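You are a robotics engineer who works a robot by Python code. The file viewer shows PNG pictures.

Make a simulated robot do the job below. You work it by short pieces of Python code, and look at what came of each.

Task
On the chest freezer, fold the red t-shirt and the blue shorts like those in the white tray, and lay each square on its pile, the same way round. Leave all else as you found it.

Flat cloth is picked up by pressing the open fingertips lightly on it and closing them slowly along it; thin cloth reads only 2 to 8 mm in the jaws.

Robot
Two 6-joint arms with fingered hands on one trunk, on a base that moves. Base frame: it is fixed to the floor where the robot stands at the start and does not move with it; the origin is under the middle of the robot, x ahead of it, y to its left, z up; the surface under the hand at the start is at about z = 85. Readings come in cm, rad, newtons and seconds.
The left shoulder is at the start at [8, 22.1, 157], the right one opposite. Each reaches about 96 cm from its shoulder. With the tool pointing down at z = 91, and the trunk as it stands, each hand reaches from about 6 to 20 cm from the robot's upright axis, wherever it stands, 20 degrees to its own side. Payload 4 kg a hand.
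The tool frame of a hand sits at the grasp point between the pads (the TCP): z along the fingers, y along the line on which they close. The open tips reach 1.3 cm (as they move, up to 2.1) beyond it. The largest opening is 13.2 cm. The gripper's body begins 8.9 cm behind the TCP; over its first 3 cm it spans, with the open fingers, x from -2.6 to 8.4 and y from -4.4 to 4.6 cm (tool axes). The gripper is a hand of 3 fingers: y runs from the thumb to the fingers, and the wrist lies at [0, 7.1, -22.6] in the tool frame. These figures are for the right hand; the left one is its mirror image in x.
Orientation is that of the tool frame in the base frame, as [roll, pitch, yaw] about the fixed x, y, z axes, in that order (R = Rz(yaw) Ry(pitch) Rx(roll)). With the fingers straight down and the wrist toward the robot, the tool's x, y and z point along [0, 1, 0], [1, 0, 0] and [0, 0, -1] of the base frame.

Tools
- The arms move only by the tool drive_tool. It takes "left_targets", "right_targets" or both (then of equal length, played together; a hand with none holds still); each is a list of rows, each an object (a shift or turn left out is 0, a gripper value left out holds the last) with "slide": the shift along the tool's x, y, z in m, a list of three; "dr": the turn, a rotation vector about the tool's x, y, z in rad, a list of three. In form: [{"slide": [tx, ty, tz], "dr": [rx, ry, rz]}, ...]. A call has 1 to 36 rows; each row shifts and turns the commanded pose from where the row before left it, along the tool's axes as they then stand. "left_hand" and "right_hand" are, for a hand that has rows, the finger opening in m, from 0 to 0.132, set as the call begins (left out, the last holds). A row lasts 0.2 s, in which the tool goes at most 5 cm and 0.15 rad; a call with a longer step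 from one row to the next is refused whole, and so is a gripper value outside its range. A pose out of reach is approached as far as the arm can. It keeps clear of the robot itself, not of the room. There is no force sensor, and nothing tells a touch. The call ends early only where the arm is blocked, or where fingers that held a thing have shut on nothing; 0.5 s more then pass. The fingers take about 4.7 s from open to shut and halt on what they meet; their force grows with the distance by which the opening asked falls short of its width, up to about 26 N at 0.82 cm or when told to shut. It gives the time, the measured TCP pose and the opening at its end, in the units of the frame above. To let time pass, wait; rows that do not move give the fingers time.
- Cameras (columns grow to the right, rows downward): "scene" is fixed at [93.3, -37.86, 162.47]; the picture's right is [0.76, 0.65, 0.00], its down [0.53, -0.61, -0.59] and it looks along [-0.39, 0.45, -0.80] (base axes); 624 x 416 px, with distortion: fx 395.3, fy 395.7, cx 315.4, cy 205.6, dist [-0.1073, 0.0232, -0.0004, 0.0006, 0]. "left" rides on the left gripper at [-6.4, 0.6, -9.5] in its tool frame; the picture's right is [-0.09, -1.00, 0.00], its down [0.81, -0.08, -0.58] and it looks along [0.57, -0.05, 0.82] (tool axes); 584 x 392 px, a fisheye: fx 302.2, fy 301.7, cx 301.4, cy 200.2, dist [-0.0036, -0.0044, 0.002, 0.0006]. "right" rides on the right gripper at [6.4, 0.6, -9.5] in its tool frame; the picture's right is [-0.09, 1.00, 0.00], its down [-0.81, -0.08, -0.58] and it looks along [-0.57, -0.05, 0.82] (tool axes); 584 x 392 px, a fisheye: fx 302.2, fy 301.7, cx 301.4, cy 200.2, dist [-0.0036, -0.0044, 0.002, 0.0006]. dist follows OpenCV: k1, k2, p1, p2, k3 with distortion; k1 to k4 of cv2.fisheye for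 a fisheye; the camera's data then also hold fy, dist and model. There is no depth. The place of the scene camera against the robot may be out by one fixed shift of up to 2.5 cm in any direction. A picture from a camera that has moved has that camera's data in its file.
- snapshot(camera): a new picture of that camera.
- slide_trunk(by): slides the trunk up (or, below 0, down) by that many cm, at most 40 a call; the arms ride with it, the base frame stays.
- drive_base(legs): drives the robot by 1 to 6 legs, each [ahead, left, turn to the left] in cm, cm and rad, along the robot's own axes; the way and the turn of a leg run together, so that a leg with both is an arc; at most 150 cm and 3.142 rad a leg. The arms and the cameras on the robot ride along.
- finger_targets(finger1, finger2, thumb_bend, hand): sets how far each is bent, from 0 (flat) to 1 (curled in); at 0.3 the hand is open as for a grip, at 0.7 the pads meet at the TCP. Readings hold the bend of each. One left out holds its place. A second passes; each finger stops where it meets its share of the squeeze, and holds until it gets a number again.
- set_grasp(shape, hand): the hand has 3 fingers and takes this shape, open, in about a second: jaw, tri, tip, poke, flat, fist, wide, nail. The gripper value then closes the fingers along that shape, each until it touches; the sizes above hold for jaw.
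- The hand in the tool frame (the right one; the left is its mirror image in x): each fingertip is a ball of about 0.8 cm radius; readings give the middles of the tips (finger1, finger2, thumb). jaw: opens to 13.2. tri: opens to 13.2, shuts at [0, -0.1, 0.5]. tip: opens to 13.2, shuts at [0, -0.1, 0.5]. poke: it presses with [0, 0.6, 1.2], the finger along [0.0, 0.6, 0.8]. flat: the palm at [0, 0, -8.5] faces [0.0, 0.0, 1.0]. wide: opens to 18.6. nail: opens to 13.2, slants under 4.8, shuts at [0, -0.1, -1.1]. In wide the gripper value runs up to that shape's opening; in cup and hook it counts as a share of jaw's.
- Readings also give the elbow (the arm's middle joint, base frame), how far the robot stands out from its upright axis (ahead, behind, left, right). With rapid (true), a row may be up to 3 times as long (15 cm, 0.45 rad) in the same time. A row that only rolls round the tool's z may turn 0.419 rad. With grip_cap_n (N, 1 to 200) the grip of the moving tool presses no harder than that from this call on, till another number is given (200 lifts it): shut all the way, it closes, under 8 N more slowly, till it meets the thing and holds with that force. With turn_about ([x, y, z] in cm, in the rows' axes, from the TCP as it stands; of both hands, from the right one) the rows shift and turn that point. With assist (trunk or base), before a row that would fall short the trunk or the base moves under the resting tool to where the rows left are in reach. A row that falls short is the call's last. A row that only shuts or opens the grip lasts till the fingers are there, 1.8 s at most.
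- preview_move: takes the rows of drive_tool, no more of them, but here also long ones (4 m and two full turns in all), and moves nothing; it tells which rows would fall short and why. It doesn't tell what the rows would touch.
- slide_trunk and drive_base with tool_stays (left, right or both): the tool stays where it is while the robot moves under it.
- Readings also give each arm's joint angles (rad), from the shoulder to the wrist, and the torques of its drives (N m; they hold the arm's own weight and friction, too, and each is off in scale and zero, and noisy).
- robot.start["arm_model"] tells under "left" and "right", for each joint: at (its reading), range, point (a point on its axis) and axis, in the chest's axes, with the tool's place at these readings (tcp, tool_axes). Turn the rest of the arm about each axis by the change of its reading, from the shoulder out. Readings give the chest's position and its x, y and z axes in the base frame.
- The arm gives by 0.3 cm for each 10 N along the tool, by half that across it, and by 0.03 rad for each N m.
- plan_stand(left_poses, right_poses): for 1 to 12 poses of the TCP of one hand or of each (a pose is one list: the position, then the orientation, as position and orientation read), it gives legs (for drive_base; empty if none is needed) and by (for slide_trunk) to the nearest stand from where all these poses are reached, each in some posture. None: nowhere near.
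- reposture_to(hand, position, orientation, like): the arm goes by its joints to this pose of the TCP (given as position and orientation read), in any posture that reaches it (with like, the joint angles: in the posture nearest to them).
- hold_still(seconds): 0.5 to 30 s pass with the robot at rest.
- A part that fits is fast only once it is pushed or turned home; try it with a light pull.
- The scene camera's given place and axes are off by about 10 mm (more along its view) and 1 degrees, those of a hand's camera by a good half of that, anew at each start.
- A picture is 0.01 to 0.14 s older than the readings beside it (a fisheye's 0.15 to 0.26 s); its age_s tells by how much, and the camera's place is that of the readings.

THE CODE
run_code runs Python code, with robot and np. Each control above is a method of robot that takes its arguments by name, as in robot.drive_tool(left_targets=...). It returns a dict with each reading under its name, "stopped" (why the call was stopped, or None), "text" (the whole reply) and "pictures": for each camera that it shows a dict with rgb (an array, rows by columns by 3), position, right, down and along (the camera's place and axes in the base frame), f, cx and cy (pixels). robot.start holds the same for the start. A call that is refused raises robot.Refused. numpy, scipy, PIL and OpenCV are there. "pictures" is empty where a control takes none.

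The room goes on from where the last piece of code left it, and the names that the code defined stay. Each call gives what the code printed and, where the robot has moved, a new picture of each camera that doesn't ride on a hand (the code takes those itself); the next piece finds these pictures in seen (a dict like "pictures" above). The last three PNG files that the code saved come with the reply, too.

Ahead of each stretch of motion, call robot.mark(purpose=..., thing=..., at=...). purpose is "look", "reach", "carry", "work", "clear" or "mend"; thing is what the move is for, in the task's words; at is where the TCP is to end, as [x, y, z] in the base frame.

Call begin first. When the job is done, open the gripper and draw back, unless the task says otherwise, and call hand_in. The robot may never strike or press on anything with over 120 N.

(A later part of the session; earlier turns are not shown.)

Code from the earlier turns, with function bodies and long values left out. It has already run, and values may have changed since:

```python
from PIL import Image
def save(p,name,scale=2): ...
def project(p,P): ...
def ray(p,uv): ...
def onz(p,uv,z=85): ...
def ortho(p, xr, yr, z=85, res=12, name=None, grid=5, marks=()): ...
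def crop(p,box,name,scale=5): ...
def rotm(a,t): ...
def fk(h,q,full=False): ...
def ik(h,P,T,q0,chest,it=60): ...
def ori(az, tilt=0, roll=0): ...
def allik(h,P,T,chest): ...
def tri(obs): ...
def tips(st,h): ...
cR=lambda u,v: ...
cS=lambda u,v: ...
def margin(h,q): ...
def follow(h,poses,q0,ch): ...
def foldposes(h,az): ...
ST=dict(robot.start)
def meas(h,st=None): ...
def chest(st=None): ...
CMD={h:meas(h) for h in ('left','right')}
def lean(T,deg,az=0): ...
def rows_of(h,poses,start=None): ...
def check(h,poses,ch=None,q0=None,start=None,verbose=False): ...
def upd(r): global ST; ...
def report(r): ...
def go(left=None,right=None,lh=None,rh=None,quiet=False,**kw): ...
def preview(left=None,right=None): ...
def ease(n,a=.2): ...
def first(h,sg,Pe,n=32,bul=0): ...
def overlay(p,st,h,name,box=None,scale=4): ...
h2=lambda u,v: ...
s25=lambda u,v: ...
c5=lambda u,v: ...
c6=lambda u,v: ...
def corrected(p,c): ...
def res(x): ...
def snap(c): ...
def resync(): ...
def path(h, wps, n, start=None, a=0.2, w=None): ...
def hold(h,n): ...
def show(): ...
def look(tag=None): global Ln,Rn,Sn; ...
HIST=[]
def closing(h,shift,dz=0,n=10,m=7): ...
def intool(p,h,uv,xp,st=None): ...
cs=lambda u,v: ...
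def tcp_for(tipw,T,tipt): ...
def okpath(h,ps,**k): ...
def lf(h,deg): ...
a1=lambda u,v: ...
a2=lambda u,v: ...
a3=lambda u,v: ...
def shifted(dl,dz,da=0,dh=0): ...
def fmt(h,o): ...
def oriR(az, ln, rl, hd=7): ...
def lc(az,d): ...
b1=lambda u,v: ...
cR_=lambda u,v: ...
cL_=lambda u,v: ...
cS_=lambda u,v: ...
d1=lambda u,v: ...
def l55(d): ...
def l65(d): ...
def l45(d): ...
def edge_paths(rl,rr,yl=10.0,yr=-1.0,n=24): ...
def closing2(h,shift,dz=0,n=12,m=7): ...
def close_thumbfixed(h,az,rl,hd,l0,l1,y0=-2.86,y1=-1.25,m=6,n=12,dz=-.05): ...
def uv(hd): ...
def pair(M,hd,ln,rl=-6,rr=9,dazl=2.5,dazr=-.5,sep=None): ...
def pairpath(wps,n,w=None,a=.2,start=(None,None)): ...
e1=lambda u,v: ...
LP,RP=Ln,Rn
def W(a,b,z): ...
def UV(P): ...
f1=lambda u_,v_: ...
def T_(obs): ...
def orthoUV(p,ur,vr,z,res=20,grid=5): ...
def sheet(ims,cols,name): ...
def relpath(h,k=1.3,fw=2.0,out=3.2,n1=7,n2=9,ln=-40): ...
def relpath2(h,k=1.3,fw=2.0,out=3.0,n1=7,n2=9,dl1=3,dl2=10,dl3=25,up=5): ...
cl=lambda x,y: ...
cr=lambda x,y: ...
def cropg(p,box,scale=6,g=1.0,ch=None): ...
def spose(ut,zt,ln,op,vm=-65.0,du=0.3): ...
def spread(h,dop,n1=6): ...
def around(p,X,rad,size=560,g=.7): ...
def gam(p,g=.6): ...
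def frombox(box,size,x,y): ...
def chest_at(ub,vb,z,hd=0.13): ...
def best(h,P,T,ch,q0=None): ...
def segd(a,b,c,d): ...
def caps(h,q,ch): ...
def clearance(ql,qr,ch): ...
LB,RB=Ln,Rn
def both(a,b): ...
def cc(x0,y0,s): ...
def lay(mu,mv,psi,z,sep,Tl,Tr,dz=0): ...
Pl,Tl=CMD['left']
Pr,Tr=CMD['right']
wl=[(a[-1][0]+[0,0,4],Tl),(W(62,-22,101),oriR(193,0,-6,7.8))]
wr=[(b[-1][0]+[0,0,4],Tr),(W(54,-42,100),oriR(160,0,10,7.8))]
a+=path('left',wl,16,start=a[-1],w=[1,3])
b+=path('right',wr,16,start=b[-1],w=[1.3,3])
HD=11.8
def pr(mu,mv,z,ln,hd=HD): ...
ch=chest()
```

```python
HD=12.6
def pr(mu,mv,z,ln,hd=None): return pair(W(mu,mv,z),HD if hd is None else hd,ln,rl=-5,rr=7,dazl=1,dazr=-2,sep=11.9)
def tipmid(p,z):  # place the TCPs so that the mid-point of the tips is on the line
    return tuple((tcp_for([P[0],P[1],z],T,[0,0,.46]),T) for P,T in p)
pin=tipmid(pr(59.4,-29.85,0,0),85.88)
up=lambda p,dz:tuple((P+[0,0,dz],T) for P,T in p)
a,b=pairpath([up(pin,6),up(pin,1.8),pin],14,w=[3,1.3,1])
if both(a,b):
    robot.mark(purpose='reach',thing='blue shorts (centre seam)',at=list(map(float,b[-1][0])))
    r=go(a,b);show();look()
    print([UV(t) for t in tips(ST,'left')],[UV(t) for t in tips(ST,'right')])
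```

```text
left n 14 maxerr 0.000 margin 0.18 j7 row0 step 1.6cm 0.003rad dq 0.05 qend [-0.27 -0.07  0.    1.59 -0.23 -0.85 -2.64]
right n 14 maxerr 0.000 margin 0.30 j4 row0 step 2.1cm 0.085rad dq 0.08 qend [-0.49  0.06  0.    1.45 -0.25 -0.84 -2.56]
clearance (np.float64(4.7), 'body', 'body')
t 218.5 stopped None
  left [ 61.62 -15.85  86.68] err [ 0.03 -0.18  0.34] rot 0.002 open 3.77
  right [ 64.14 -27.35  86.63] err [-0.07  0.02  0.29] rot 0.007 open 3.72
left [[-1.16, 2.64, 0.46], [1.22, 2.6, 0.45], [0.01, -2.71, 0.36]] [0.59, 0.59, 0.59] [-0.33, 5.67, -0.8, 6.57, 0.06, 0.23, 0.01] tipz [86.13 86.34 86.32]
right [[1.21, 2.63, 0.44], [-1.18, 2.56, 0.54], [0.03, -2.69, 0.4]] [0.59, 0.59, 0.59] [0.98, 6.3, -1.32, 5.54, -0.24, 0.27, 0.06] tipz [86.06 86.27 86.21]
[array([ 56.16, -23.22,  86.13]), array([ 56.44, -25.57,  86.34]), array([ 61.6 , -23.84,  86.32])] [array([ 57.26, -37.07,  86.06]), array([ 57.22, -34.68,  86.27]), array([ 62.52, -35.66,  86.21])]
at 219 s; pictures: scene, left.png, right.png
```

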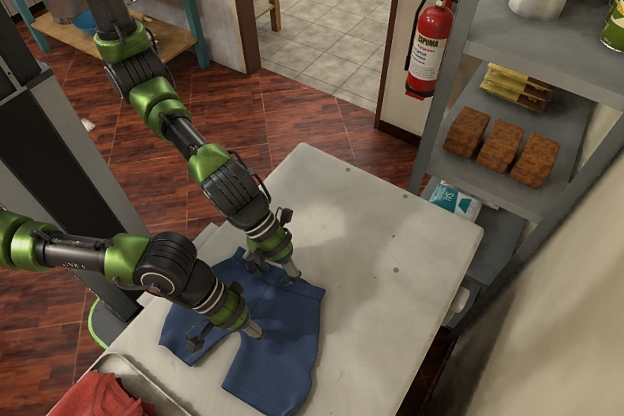

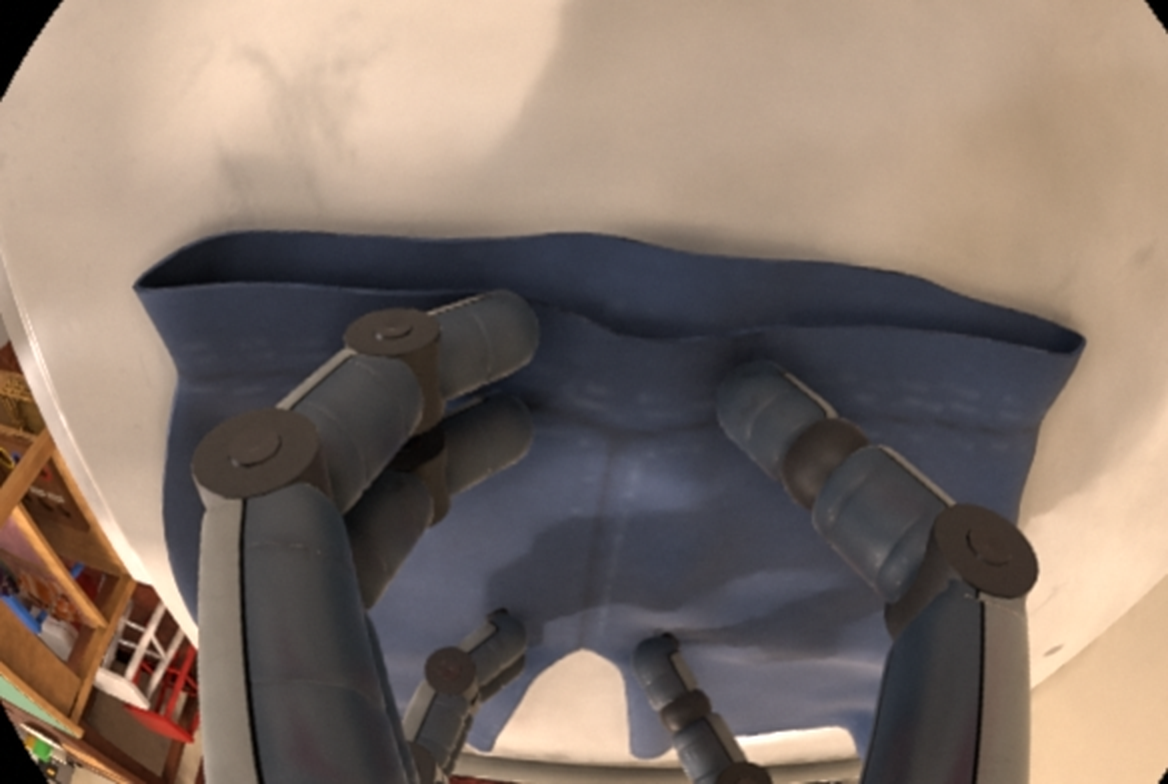

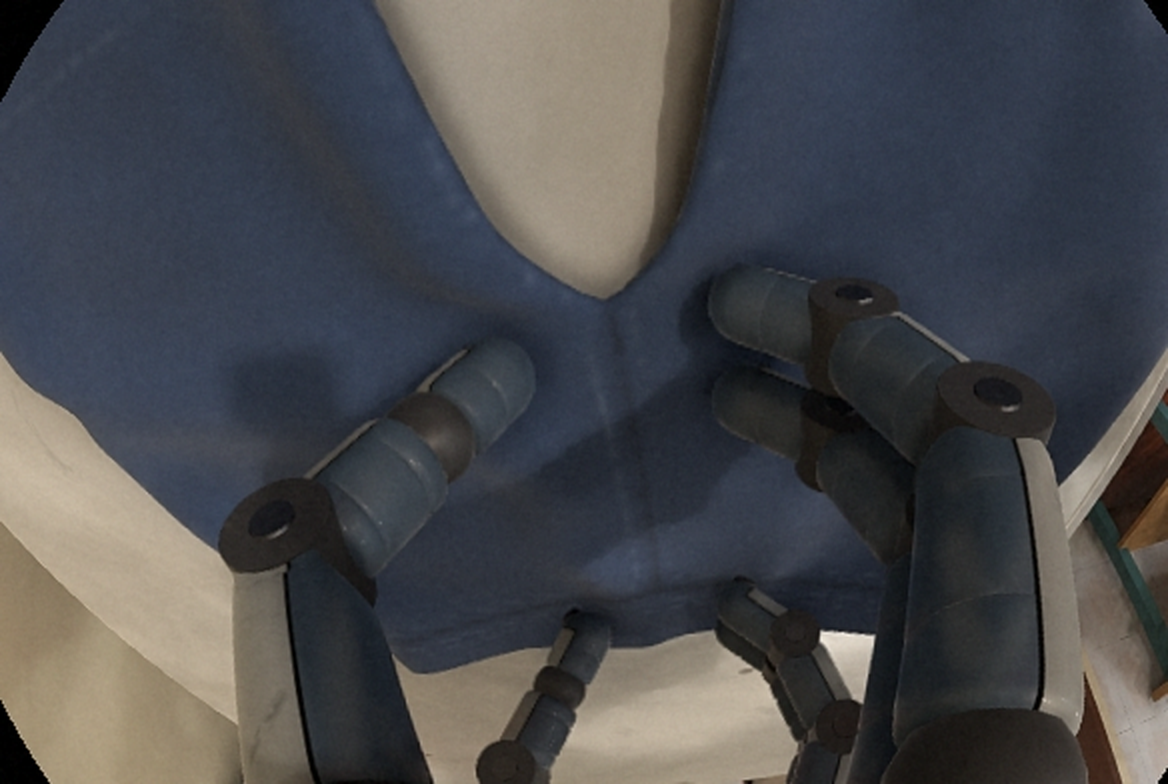

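```python
for i,(s,L_,R_,S_) in enumerate(HIST):
    if i<38: continue
    for nm,p in (('L',L_),('R',R_)):
        X=W(76,-58,88);q=project(p,X);d=X-p['position']
        if 10<q[0]<574 and 10<q[1]<382 and d@p['along']>0: print(i,nm,np.round(q),np.round(UV(p['position']),1),round(np.linalg.norm(d),1))
def enh(im):
    a=np.asarray(im.convert('RGB')).astype(float);g=a[...,2]*.5+a[...,1]*.5
    m=a[...,2]>a[...,0]+3
    lo,hi=np.percentile(g[m],[1,99.5]);return Image.fromarray((np.clip((g-lo)/(hi-lo),0,1)*255).astype(np.uint8)).convert('RGB')
sheet([enh(orthoUV(p,(67,92),(-76,-53),87.9,26,grid=100)) for p in (LB,HIST[38][1],HIST[42][2],RP)],2,'a.png')
sheet([enh(around(HIST[i][1],W(78,-58,87),9,640,.6)[0]) for i in (41,42,47,39)],2,'b.png')
enh(orthoUV(Ln,(46,72),(-40,-18),85.7,30,grid=100)).save('c.png')
```

```text
38 L [539. 135.] [ 53.7 -51.8 110.1] 32.0
38 R [143. 235.] [ 54.2 -78.4 110.3] 37.3
39 L [465. 130.] [ 61.  -48.4 109.8] 28.1
39 R [173. 255.] [ 52.6 -78.6 109.3] 37.8
40 L [351. 295.] [ 66.9 -22.7 109.9] 42.5
40 R [54. 45.] [ 58.4 -52.9 109.2] 28.0
41 L [326. 360.] [ 73.4 -37.5  95.7] 22.1
41 R [ 98. 180.] [ 55.9 -61.9 106.1] 27.3
42 L [318. 302.] [ 72.9 -30.7 101.1] 30.4
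42 R [ 98. 180.] [ 56.  -61.9 106.2] 27.3
43 L [319. 301.] [ 72.9 -30.8 101.2] 30.4
43 R [ 25. 189.] [ 62.1 -55.8  96.2] 16.3
44 L [318. 302.] [ 73.  -30.8 101.1] 30.4
45 L [164. 285.] [ 67.3  -7.  121.8] 61.8
46 L [288. 347.] [ 72.5 -35.8  95.3] 23.6
47 L [349. 325.] [ 60.2 -14.7 109.8] 51.0
at 219 s; pictures: a.png, b.png, c.png
```

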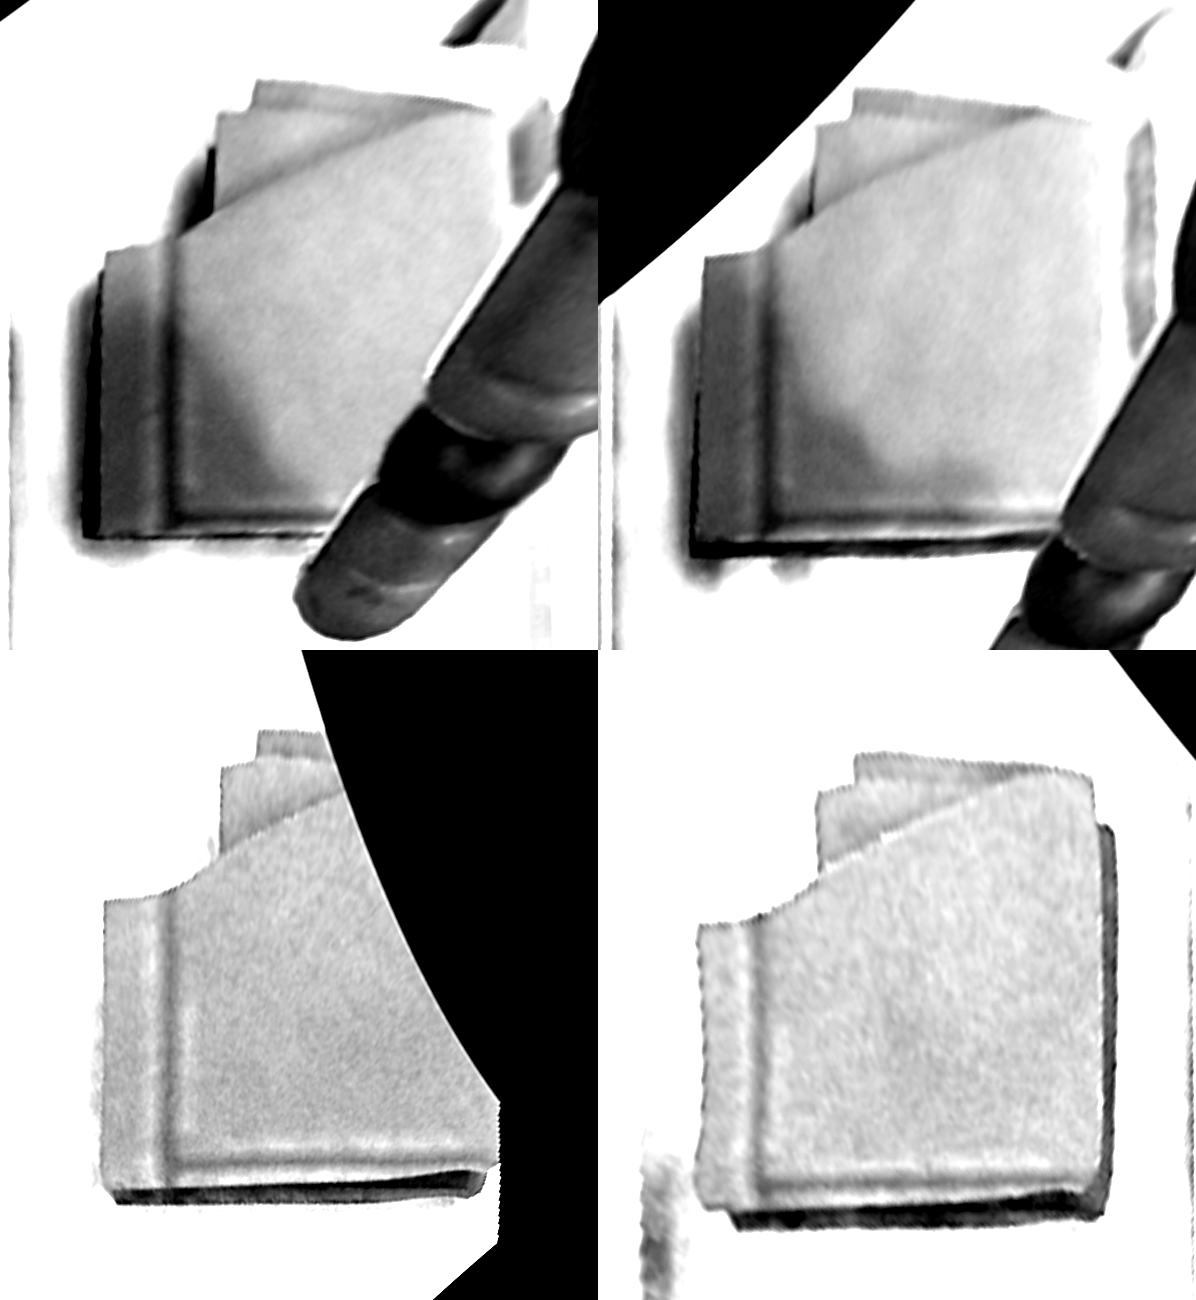

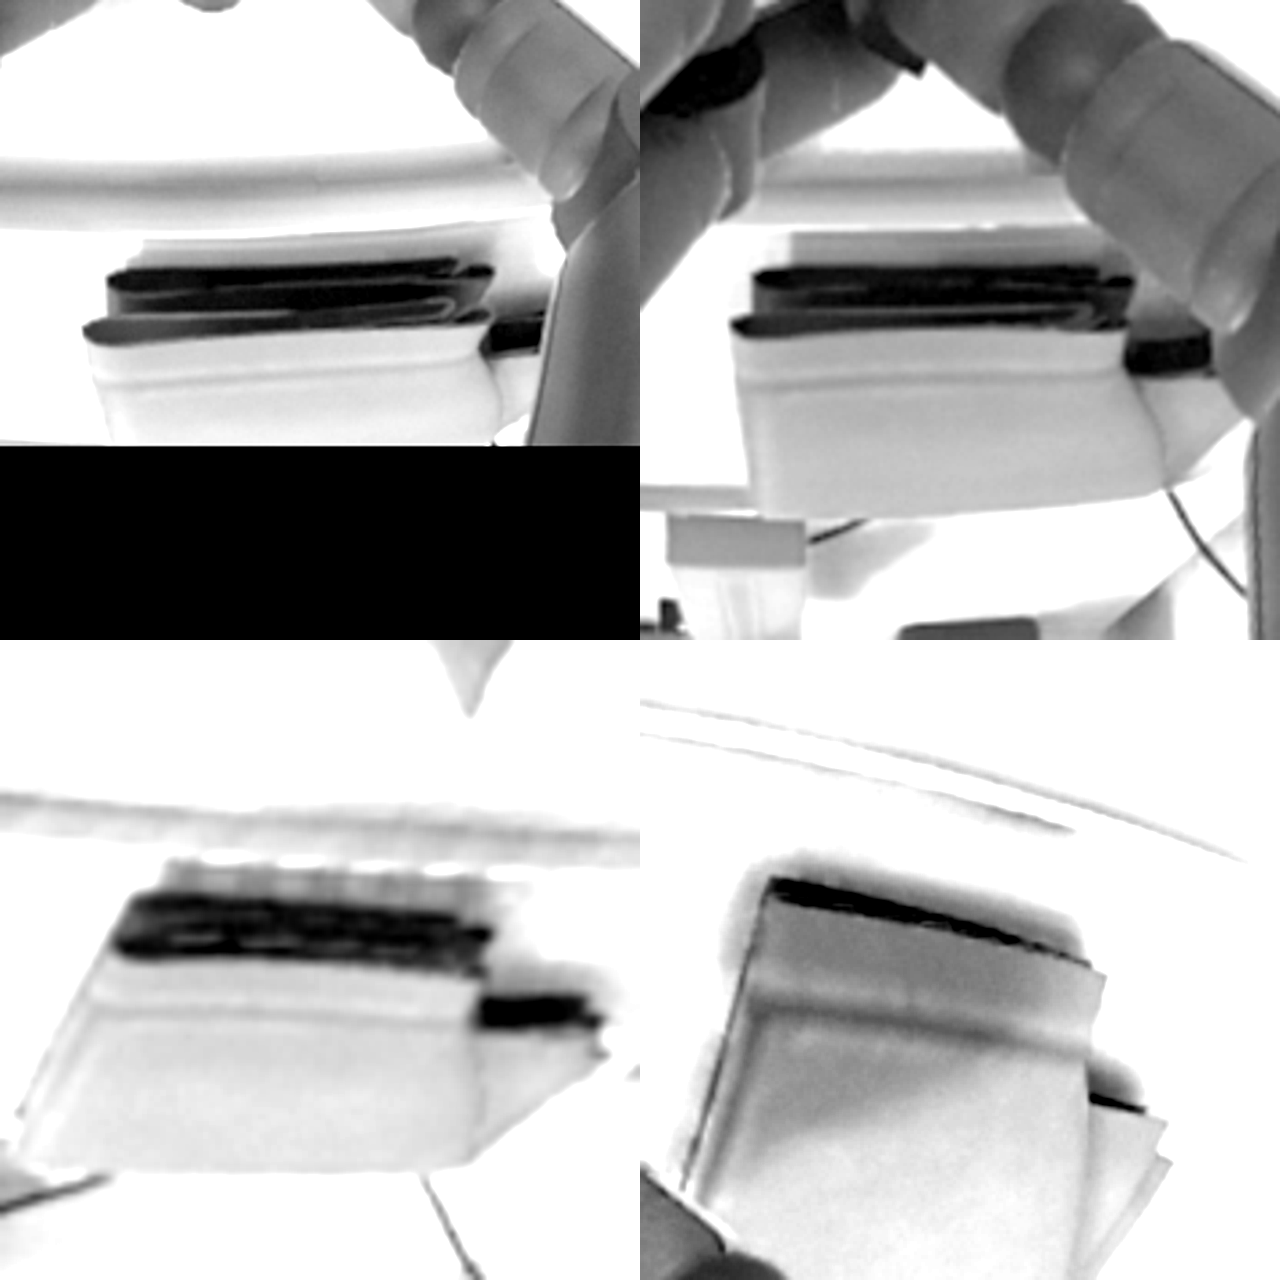

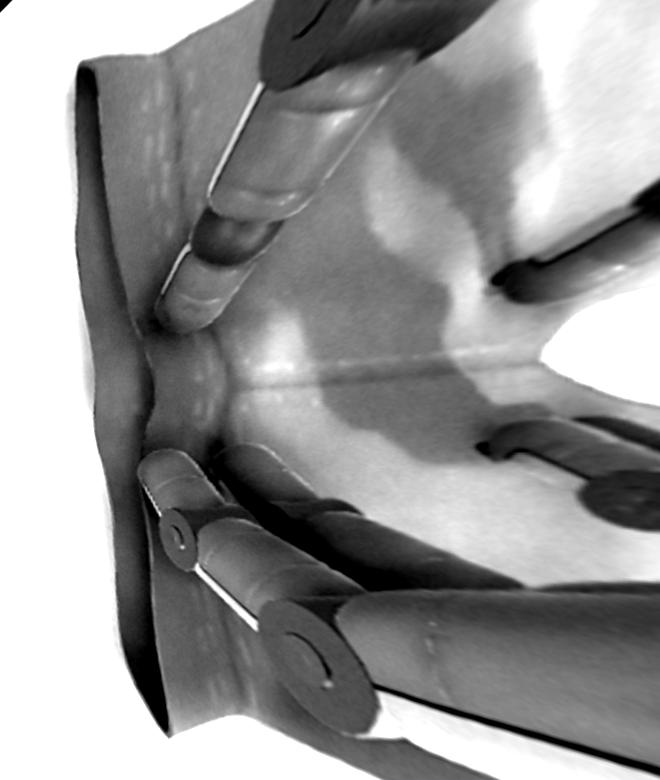

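```python
b_=ST['robot x, y, heading'];ub,vb,_=UV(np.array([b_[0],b_[1],0]));print(ub,vb)
for du in (0,-2):
  for cz in (152,146,140,134,128):
    ch=chest_at(ub,vb,cz,b_[2]);s=''
    for n,l_,r_ in [('pin',(W(49.5+du,-24.5,86.3),oriR(186,0,-5,7.8)),(W(46.5+du,-37.5,86.3),oriR(180,0,7,7.8))),
        ('top',(W(59+du,-24,95),oriR(190,-10,-5,7.8)),(W(60+du,-36.5,99),oriR(185,-10,7,7.8))),
        ('r25',(W(68+du,-23,87.5),oriR(194,-25,-5,7.8)),(W(74+du,-35.5,87.5),oriR(186,-25,7,7.8))),
        ('r40',(W(68+du,-23,87.5),oriR(194,-40,-5,7.8)),(W(74+du,-35.5,87.5),oriR(186,-40,7,7.8)))]:
        ql,el,ml=best('left',*l_,ch);qr,er,mr=best('right',*r_,ch)
        s+=' | %s L%.2f/%.2fj%d R%.2f/%.2fj%d'%(n,el,ml[0],ml[1]+1,er,mr[0],mr[1]+1)
    print(du,cz,s)
```

```text
9.905552606867571 -34.8972123177852
0 152  | pin L0.00/0.30j7 R0.00/0.56j4 | top L0.00/0.16j7 R0.00/0.37j7 | r25 L0.00/0.13j7 R0.11/-0.25j4 | r40 L0.08/-0.12j4 R0.29/-0.25j4
0 146  | pin L0.00/0.26j7 R0.00/0.37j4 | top L0.00/0.14j7 R0.00/0.34j7 | r25 L0.00/0.13j7 R0.00/0.08j4 | r40 L0.00/0.08j7 R0.19/-0.25j4
0 140  | pin L0.00/0.17j4 R0.00/0.21j4 | top L0.00/0.13j7 R0.00/0.31j6 | r25 L0.00/0.12j7 R0.00/0.21j7 | r40 L0.00/0.09j7 R0.12/-0.13j4
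0 134  | pin L0.00/0.02j4 R0.00/0.07j4 | top L0.00/0.12j7 R0.00/0.15j6 | r25 L0.00/0.12j7 R0.00/0.22j7 | r40 L0.00/0.09j7 R0.02/0.09j4
0 128  | pin L0.00/-0.10j4 R0.00/-0.05j4 | top L0.00/0.05j6 R0.01/0.00j6 | r25 L0.00/0.11j7 R0.00/0.22j7 | r40 L0.00/0.09j6 R0.00/0.17j7
-2 152  | pin L0.00/0.34j7 R0.00/0.53j4 | top L0.00/0.17j7 R0.00/0.38j7 | r25 L0.00/0.14j7 R0.07/-0.12j4 | r40 L0.00/-0.01j4 R0.23/-0.25j4
-2 146  | pin L0.00/0.29j4 R0.00/0.34j4 | top L0.00/0.16j7 R0.00/0.36j7 | r25 L0.00/0.13j7 R0.00/0.22j7 | r40 L0.00/0.09j7 R0.14/-0.24j4
-2 140  | pin L0.00/0.13j4 R0.00/0.18j4 | top L0.00/0.14j7 R0.00/0.29j6 | r25 L0.00/0.13j7 R0.00/0.22j7 | r40 L0.00/0.10j7 R0.04/0.17j7
-2 134  | pin L0.00/-0.02j4 R0.00/0.03j4 | top L0.00/0.13j7 R0.00/0.12j6 | r25 L0.00/0.12j7 R0.00/0.23j7 | r40 L0.00/0.10j7 R0.00/0.17j7
-2 128  | pin L0.00/-0.15j4 R0.00/-0.09j4 | top L0.00/0.02j6 R0.05/0.00j6 | r25 L0.00/0.12j7 R0.00/0.23j7 | r40 L0.00/0.05j6 R0.00/0.19j7
at 219 s; pictures: none, as the robot has not moved
```

```python
O=W(59.05,-24.0,0);ea,eb=uv(HD)   # fold frame: a across (+ far), b along (+ waist)
F=lambda a_,b_,z:O+ea*a_+eb*b_+np.array([0,0,z])
FA=lambda P:np.array([(P-O)@ea,(P-O)@eb,P[2]])
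print(FA(W(60.1,-36.8,85)),FA(W(48.2,-24.5,85)),FA(W(47.9,-22.3,85)),FA(W(44.8,-37.5,85)),FA(W(69.2,-20.4,85)),FA(W(77,-37,85)))
TLf=lambda ln:oriR(HD+181,ln,-5,HD);TRf=lambda ln:oriR(HD+178,ln,7,HD)
bL,bR=0.2,-12.9
pinL=(tcp_for(F(-8.3,bL,85.95),TLf(1),[0,-2.3,.42]),TLf(1));pinR=(tcp_for(F(-12.6,bR,86.05),TRf(-2),[0,-2.3,.42]),TRf(-2))
print(UV(pinL[0]),UV(pinR[0]))
cur=(CMD['left'],CMD['right'])
a,b=pairpath([up(cur,3),up((pinL,pinR),6.5)],10,w=[1,2.2])
if both(a,b):
    robot.mark(purpose='reach',thing='blue shorts (near side seam)',at=list(map(float,pinR[0])))
    r=go(a,b,3.0,3.0)
    r=robot.slide_trunk(by=-17.5,tool_stays='both');upd(r);print(r['stopped'],ST['chest position'],meas('left')[0]-CMD['left'][0],meas('right')[0]-CMD['right'][0]);resync()
    look()
    sheet([orthoUV(gam(p),(38,82),(-54,-14),85.8,13) for p in (Sn,Ln,Rn)],3,'a.png')
```

```text
[ -0.02 -12.84  85.  ] [-10.85   0.41  85.  ] [-10.97   2.63  85.  ] [-15.33 -12.26  85.  ] [10.42  2.74 85.  ] [ 16.8  -14.46  85.  ]
[ 48.46 -24.7   86.33] [ 45.3  -38.08  86.56]
left n 10 maxerr 0.000 margin 0.30 j4 row9 step 2.7cm 0.003rad dq 0.07 qend [-0.42 -0.35  0.    2.02 -0.32 -1.02 -2.51]
right n 10 maxerr 0.000 margin 0.32 j4 row9 step 3.8cm 0.006rad dq 0.10 qend [-0.65 -0.3   0.    2.   -0.3  -1.1  -2.45]
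clearance (np.float64(4.7), 'body', 'body')
t 219.8 stopped stopped in row 5 (right hand): the held thing left the tool; the commanded pose is now the measured one
  left [ 61.45 -15.83  89.79] err [0. 0. 0.] rot 0.000 open 1.64
  right [ 63.92 -27.53  89.9 ] err [0. 0. 0.] rot 0.000 open 2.86
None [14.99, -33.4, 134.71] [ 0.05 -0.02  0.11] [ 0.   -0.04  0.07]
at 223 s; pictures: scene, left.png, right.png, a.png
```

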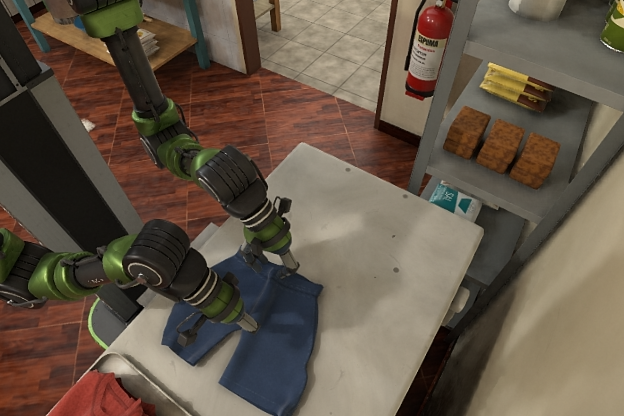

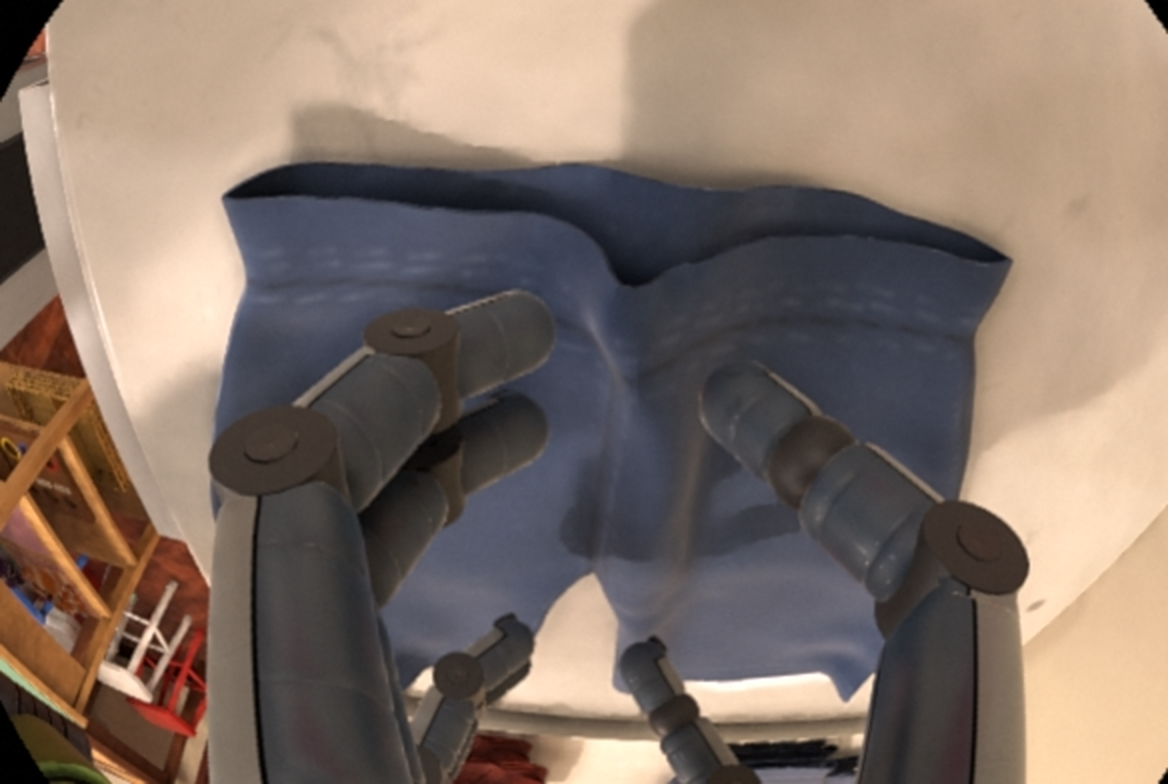

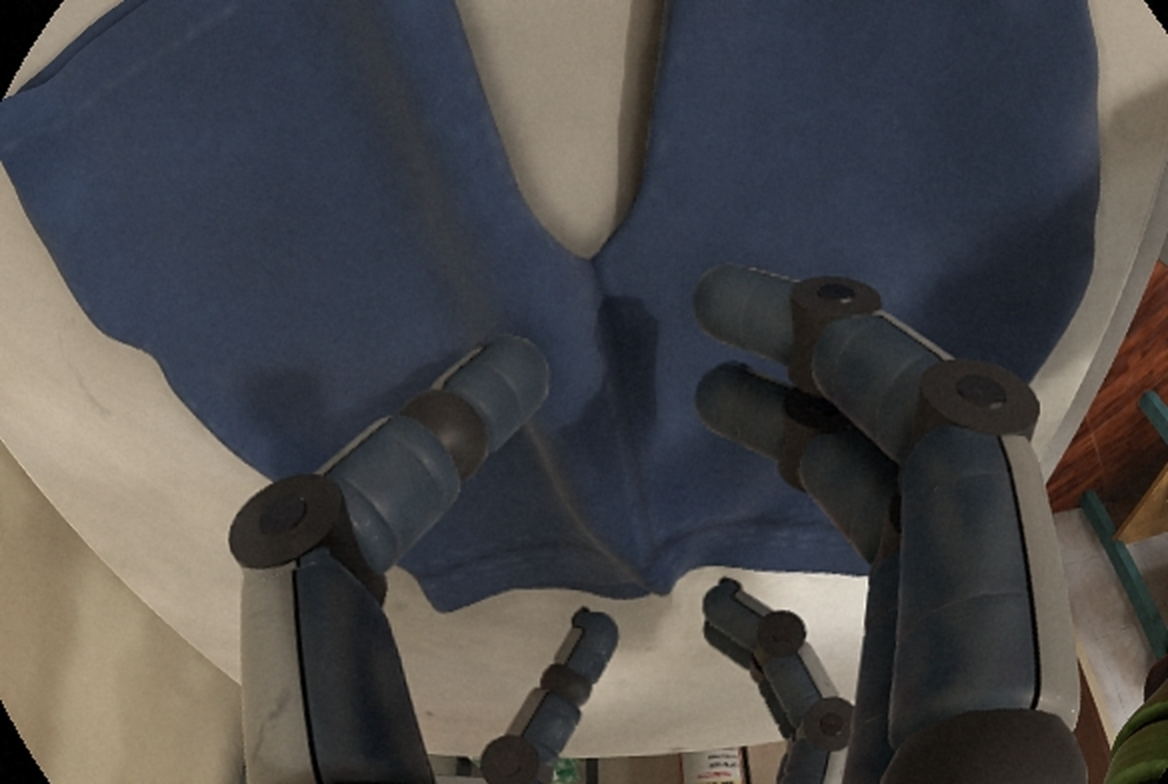

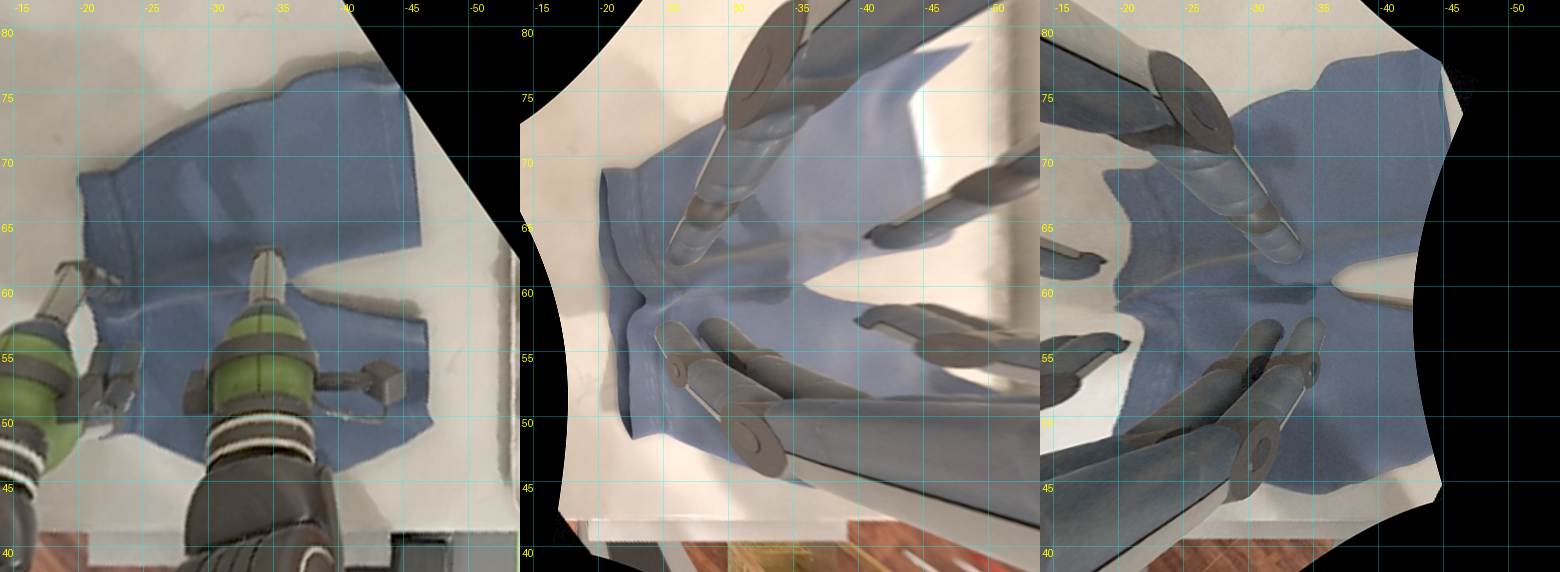

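```python
print(ST['left_opening'],ST['right_opening'])
pin2=tipmid(pr(59.5,-30.0,0,0),85.95)
a,b=pairpath([pin2],5)
if both(a,b):
    robot.mark(purpose='mend',thing='blue shorts (flatten the seam)',at=list(map(float,b[-1][0])))
    r=go(a,b)
    if not r['stopped']:
        a=[CMD['left']]*4;b=[CMD['right']]*4
        a2,b2=pairpath([up(pin2,3.5),up((pinL,pinR),6.0)],11,w=[1,2.2])
        if both(a+a2,b+b2):
            r=go(a+a2,b+b2,4.8,4.6)
    look()
    sheet([orthoUV(gam(p),(38,82),(-54,-14),85.8,13) for p in (Sn,Ln,Rn)],3,'a.png')
```

```text
3.09 2.91
left n 5 maxerr 0.000 margin 0.19 j4 row0 step 0.9cm 0.001rad dq 0.03 qend [-0.27 -0.03  0.    2.06 -0.18 -1.35 -2.75]
right n 5 maxerr 0.000 margin 0.30 j7 row0 step 0.9cm 0.002rad dq 0.03 qend [-0.48  0.09  0.    1.91 -0.19 -1.33 -2.69]
clearance (np.float64(4.7), 'body', 'body')
t 224.6 stopped None
  left [ 61.68 -15.78  86.66] err [-0.03  0.02  0.25] rot 0.002 open 3.15
  right [ 64.32 -27.47  86.63] err [-0.01  0.04  0.22] rot 0.003 open 2.96
left n 15 maxerr 0.000 margin -0.11 j4 row14 step 2.5cm 0.003rad dq 0.07 qend [-0.41 -0.22  0.    2.43 -0.27 -1.54 -2.67]
right n 15 maxerr 0.000 margin -0.08 j4 row14 step 3.6cm 0.006rad dq 0.09 qend [-0.65 -0.16  0.    2.39 -0.27 -1.61 -2.6 ]
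clearance (np.float64(4.7), 'body', 'body')
t 229.1 stopped None
  left [ 51.36 -17.9   92.22] err [-0.01 -0.01 -0.11] rot 0.008 open 4.78
  right [ 50.03 -31.58  92.52] err [-0.02  0.   -0.04] rot 0.009 open 4.65
at 229 s; pictures: scene, left.png, right.png, a.png
```

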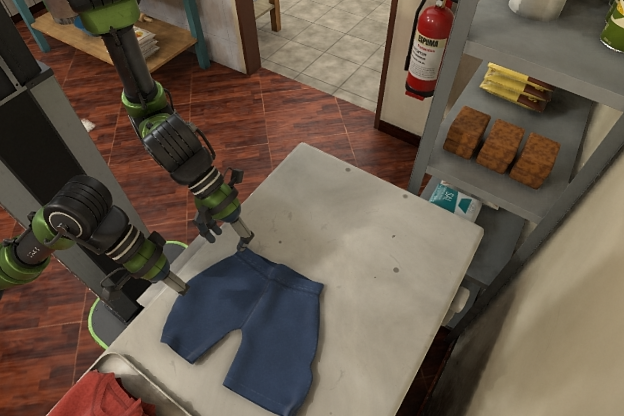

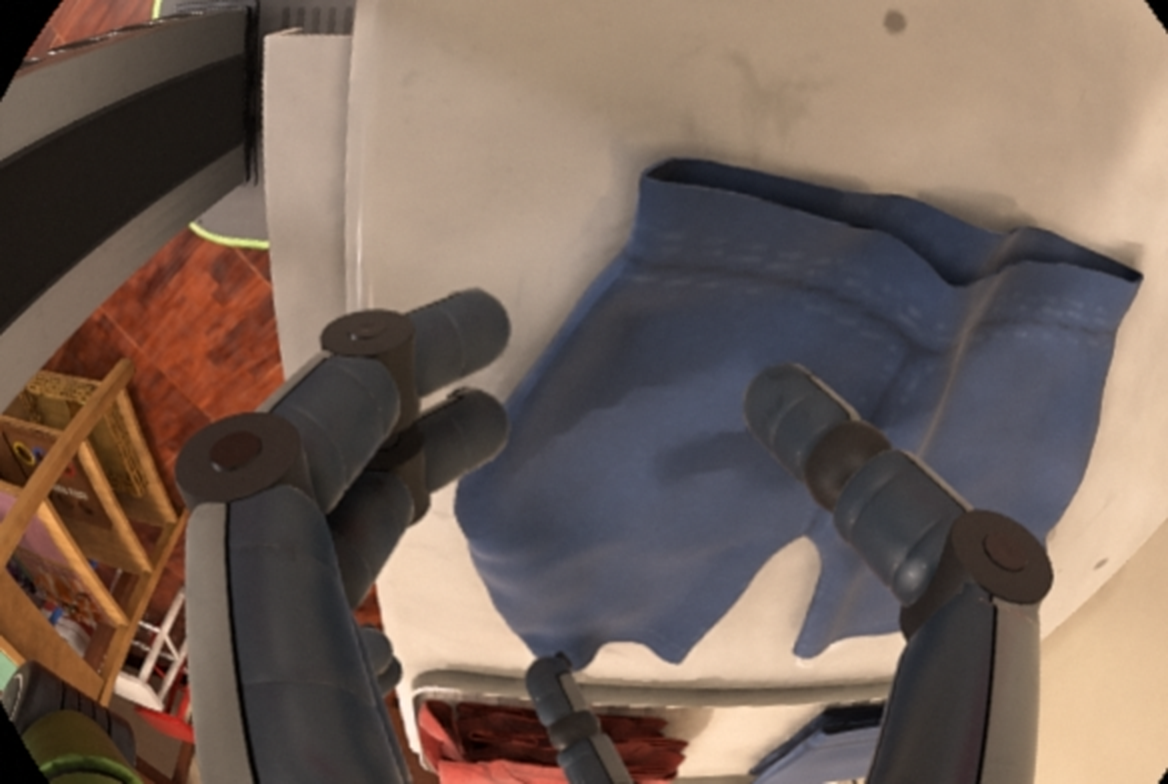

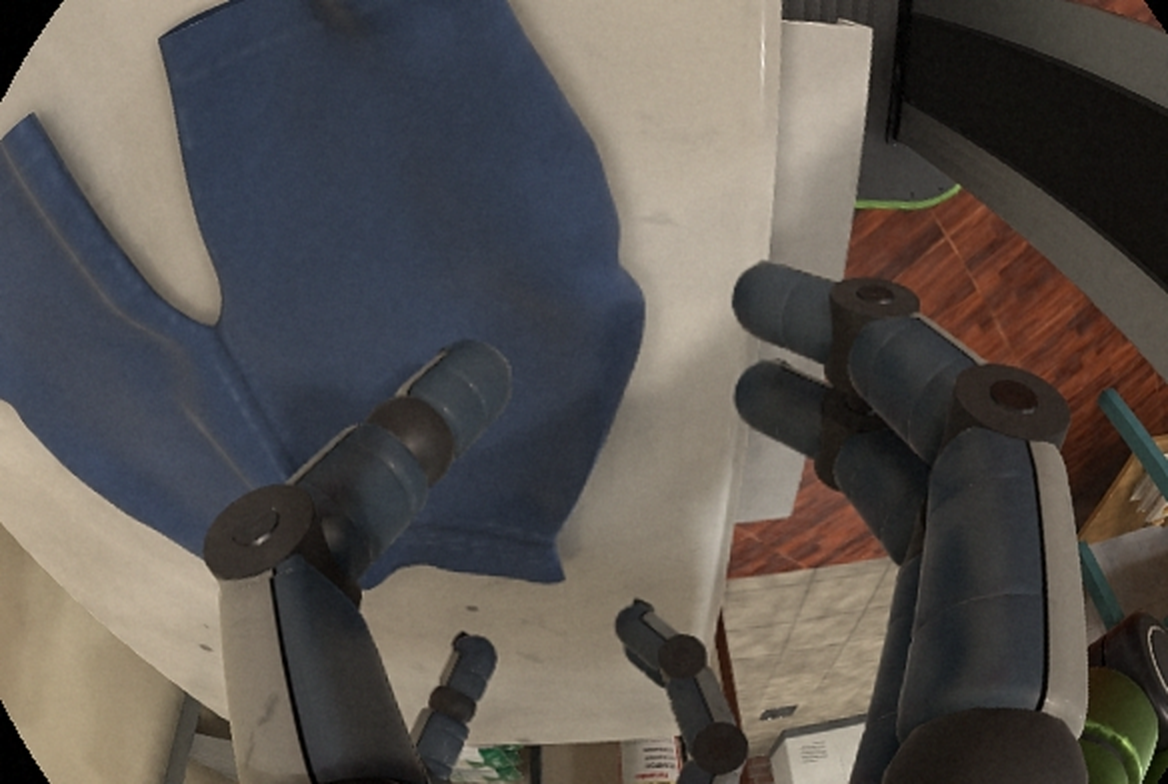

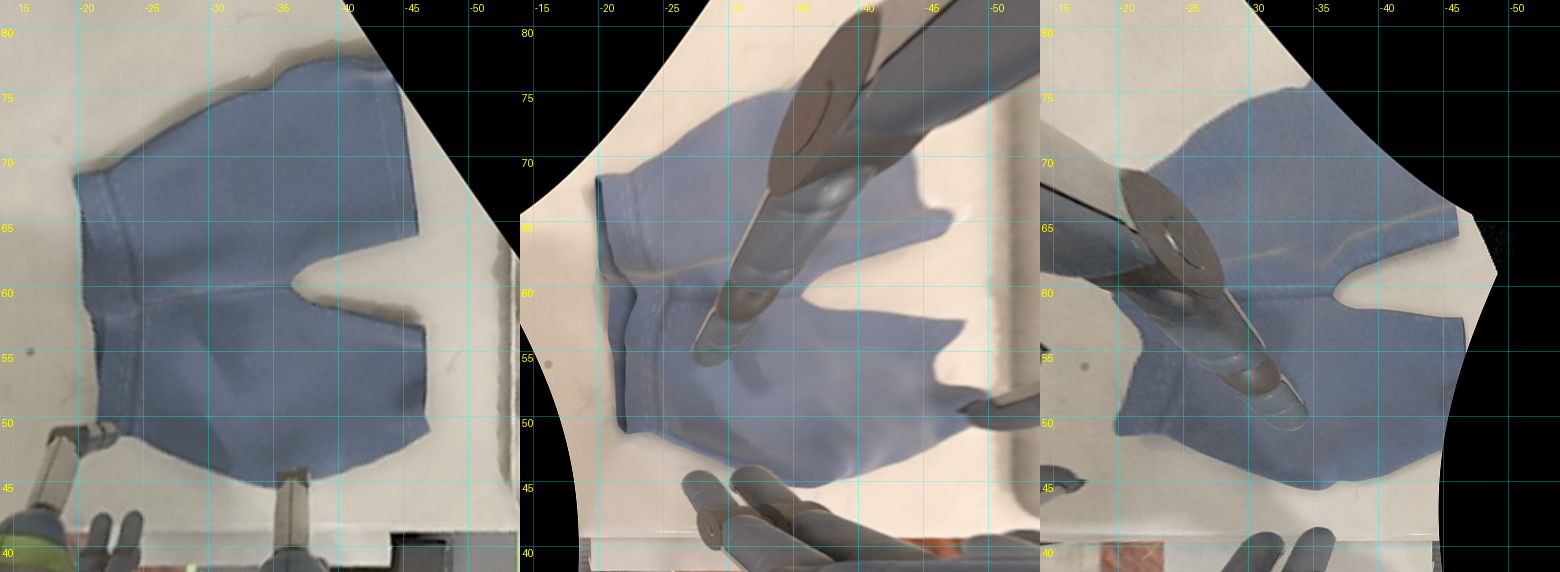

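```python
HD=12.3;O=W(58.8,-24.0,0);ea,eb=uv(HD)
pinL=(tcp_for(W(51.25,-24.5,86.0),TLf(1),[0,-2.3,.42]),TLf(1));pinR=(tcp_for(W(47.8,-37.7,86.1),TRf(0),[0,-2.3,.42]),TRf(0))
a,b=pairpath([up((pinL,pinR),4.5),up((pinL,pinR),1.8),(pinL,pinR)],10,w=[1.6,1,1])
if both(a,b):
    robot.mark(purpose='reach',thing='blue shorts (near side seam)',at=list(map(float,pinR[0])))
    r=go(a,b,3.0,3.1);show();look()
    print([FA(t) for t in tips(ST,'left')],[FA(t) for t in tips(ST,'right')])
```

```text
left n 10 maxerr 0.000 margin -0.11 j4 row0 step 1.3cm 0.001rad dq 0.04 qend [-0.41 -0.29  0.    2.29 -0.27 -1.34 -2.63]
right n 10 maxerr 0.000 margin -0.08 j4 row0 step 1.3cm 0.010rad dq 0.04 qend [-0.67 -0.25  0.    2.27 -0.3  -1.38 -2.52]
clearance (np.float64(6.1), 'body', 'body')
t 231.6 stopped None
  left [ 51.8  -17.81  86.58] err [-0.05  0.01  0.2 ] rot 0.006 open 2.99
  right [ 50.19 -31.32  86.62] err [-0.03  0.01  0.09] rot 0.008 open 3.07
left [[-1.18, 2.24, 0.44], [1.16, 2.33, 0.49], [-0.02, -2.4, 0.39]] [0.61, 0.61, 0.61] [0.0, 0.84, -0.74, 6.92, -0.15, -0.19, -0.09] tipz [85.99 86.14 86.24]
right [[1.22, 2.29, 0.55], [-1.23, 2.34, 0.51], [0.05, -2.41, 0.42]] [0.61, 0.61, 0.61] [-0.2, 1.29, -1.25, 5.06, 0.1, 0.4, 0.17] tipz [85.92 86.27 86.2 ]
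[array([-12.17,   1.19,  85.99]), array([-12.21,  -1.15,  86.14]), array([-7.51,  0.14, 86.24])] [array([-16.7 , -13.8 ,  85.92]), array([-16.66, -11.38,  86.27]), array([-11.96, -12.85,  86.2 ])]
at 232 s; pictures: scene, left.png, right.png
```

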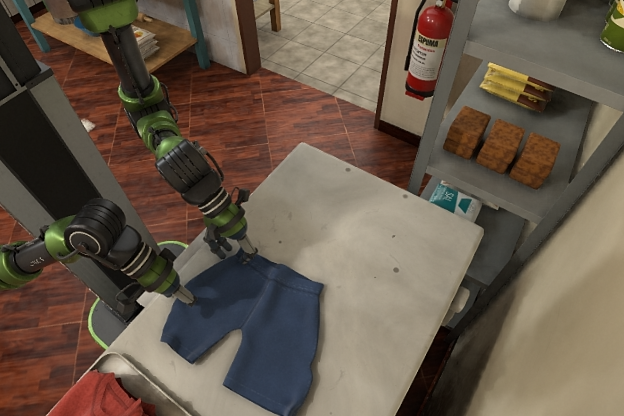

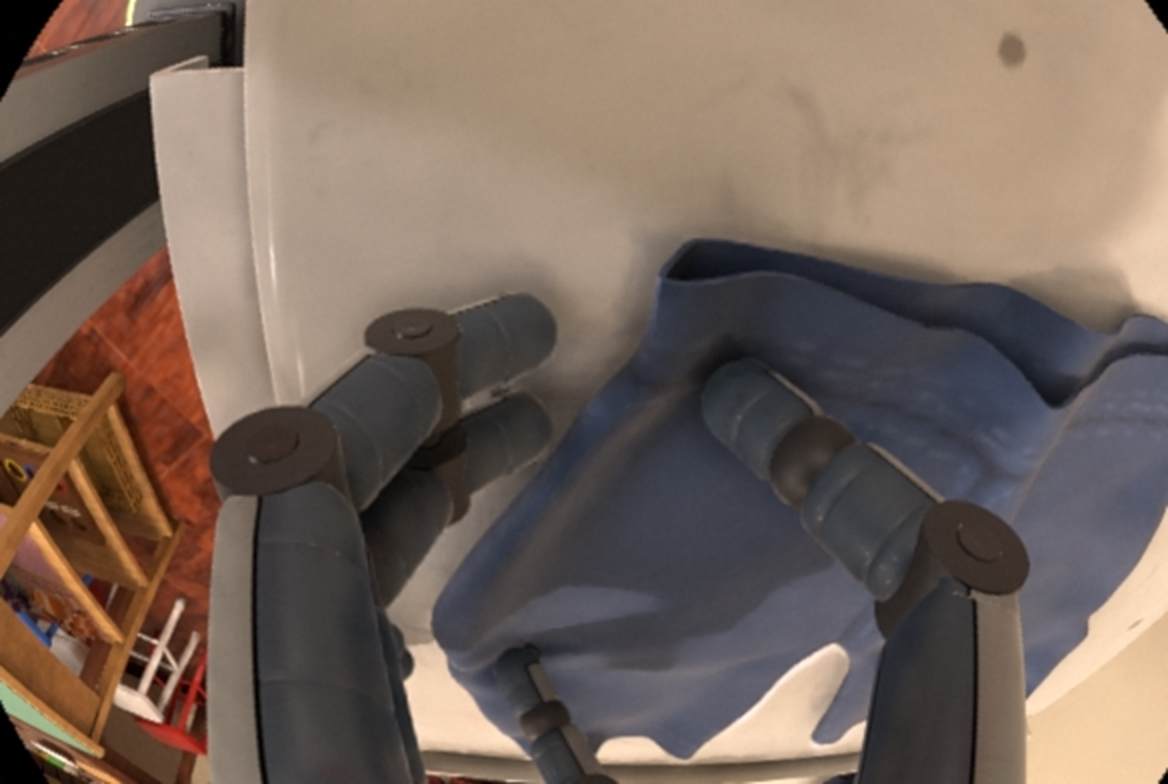

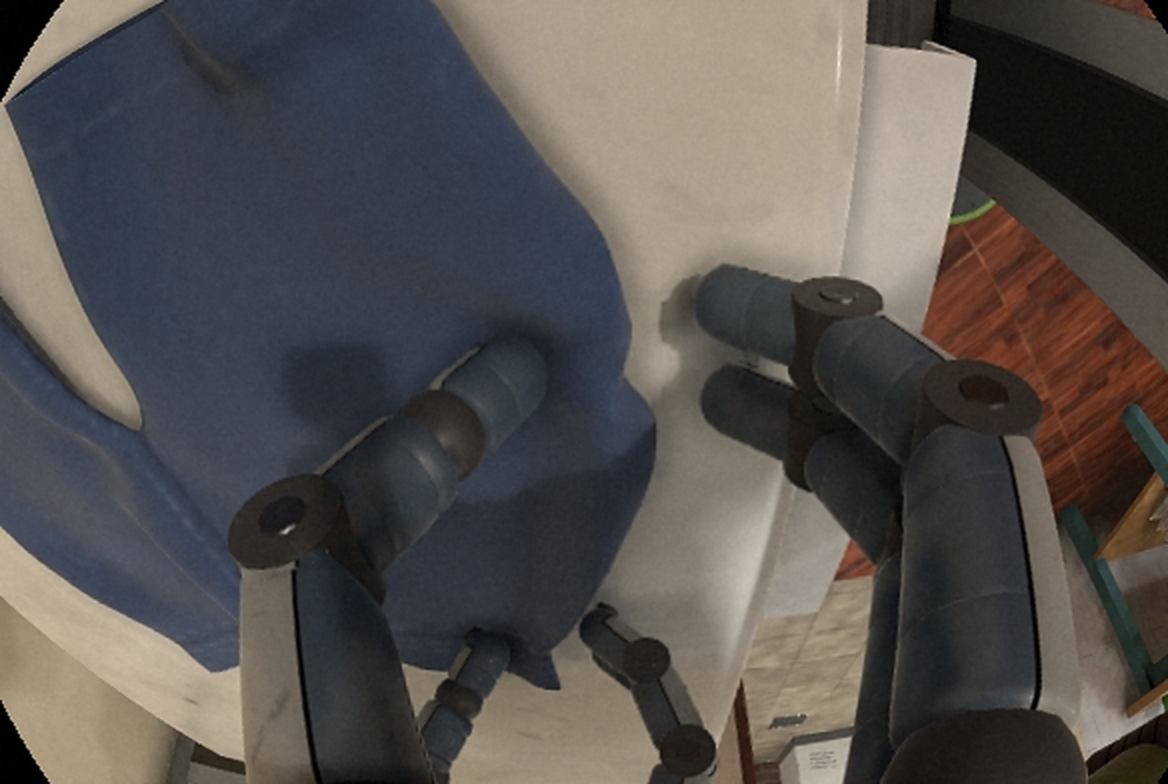

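```python
robot.mark(purpose='reach',thing='blue shorts (near side seam)',at=list(map(float,CMD['right'][0]-CMD['right'][1][:,1]*1.4)))
r=go(closing('left',-1.4,dz=-.05,n=8,m=6),closing('right',-1.4,dz=-.12,n=8,m=6),0,0,grip_cap_n=12);show();look()
print([FA(t) for t in tips(ST,'left')],[FA(t) for t in tips(ST,'right')])
```

```text
t 233.7 stopped None
  left [ 53.04 -17.53  86.61] err [-0.17 -0.04  0.26] rot 0.004 open 0.0
  right [ 51.53 -31.05  86.69] err [-0.07  0.03  0.29] rot 0.008 open 0.0
left [[-1.27, 0.5, 0.64], [1.2, 0.5, 0.62], [0.06, -1.02, 0.31]] [0.71, 0.71, 0.69] [0.5, 2.05, -0.32, 6.16, -0.41, 0.29, -0.14] tipz [85.85 86.09 86.33]
right [[1.14, 0.84, 0.66], [-1.15, 0.67, 0.58], [0.02, -1.01, 0.54]] [0.69, 0.7, 0.7] [0.3, -0.69, -1.62, 3.25, 0.0, -0.06, 0.07] tipz [85.89 86.26 86.15]
[array([-9.16,  1.31, 85.85]), array([-9.11, -1.15, 86.09]), array([-7.62,  0.05, 86.33])] [array([-13.88, -13.79,  85.89]), array([-13.63, -11.54,  86.26]), array([-11.99, -12.77,  86.15])]
at 234 s; pictures: scene, left.png, right.png
```

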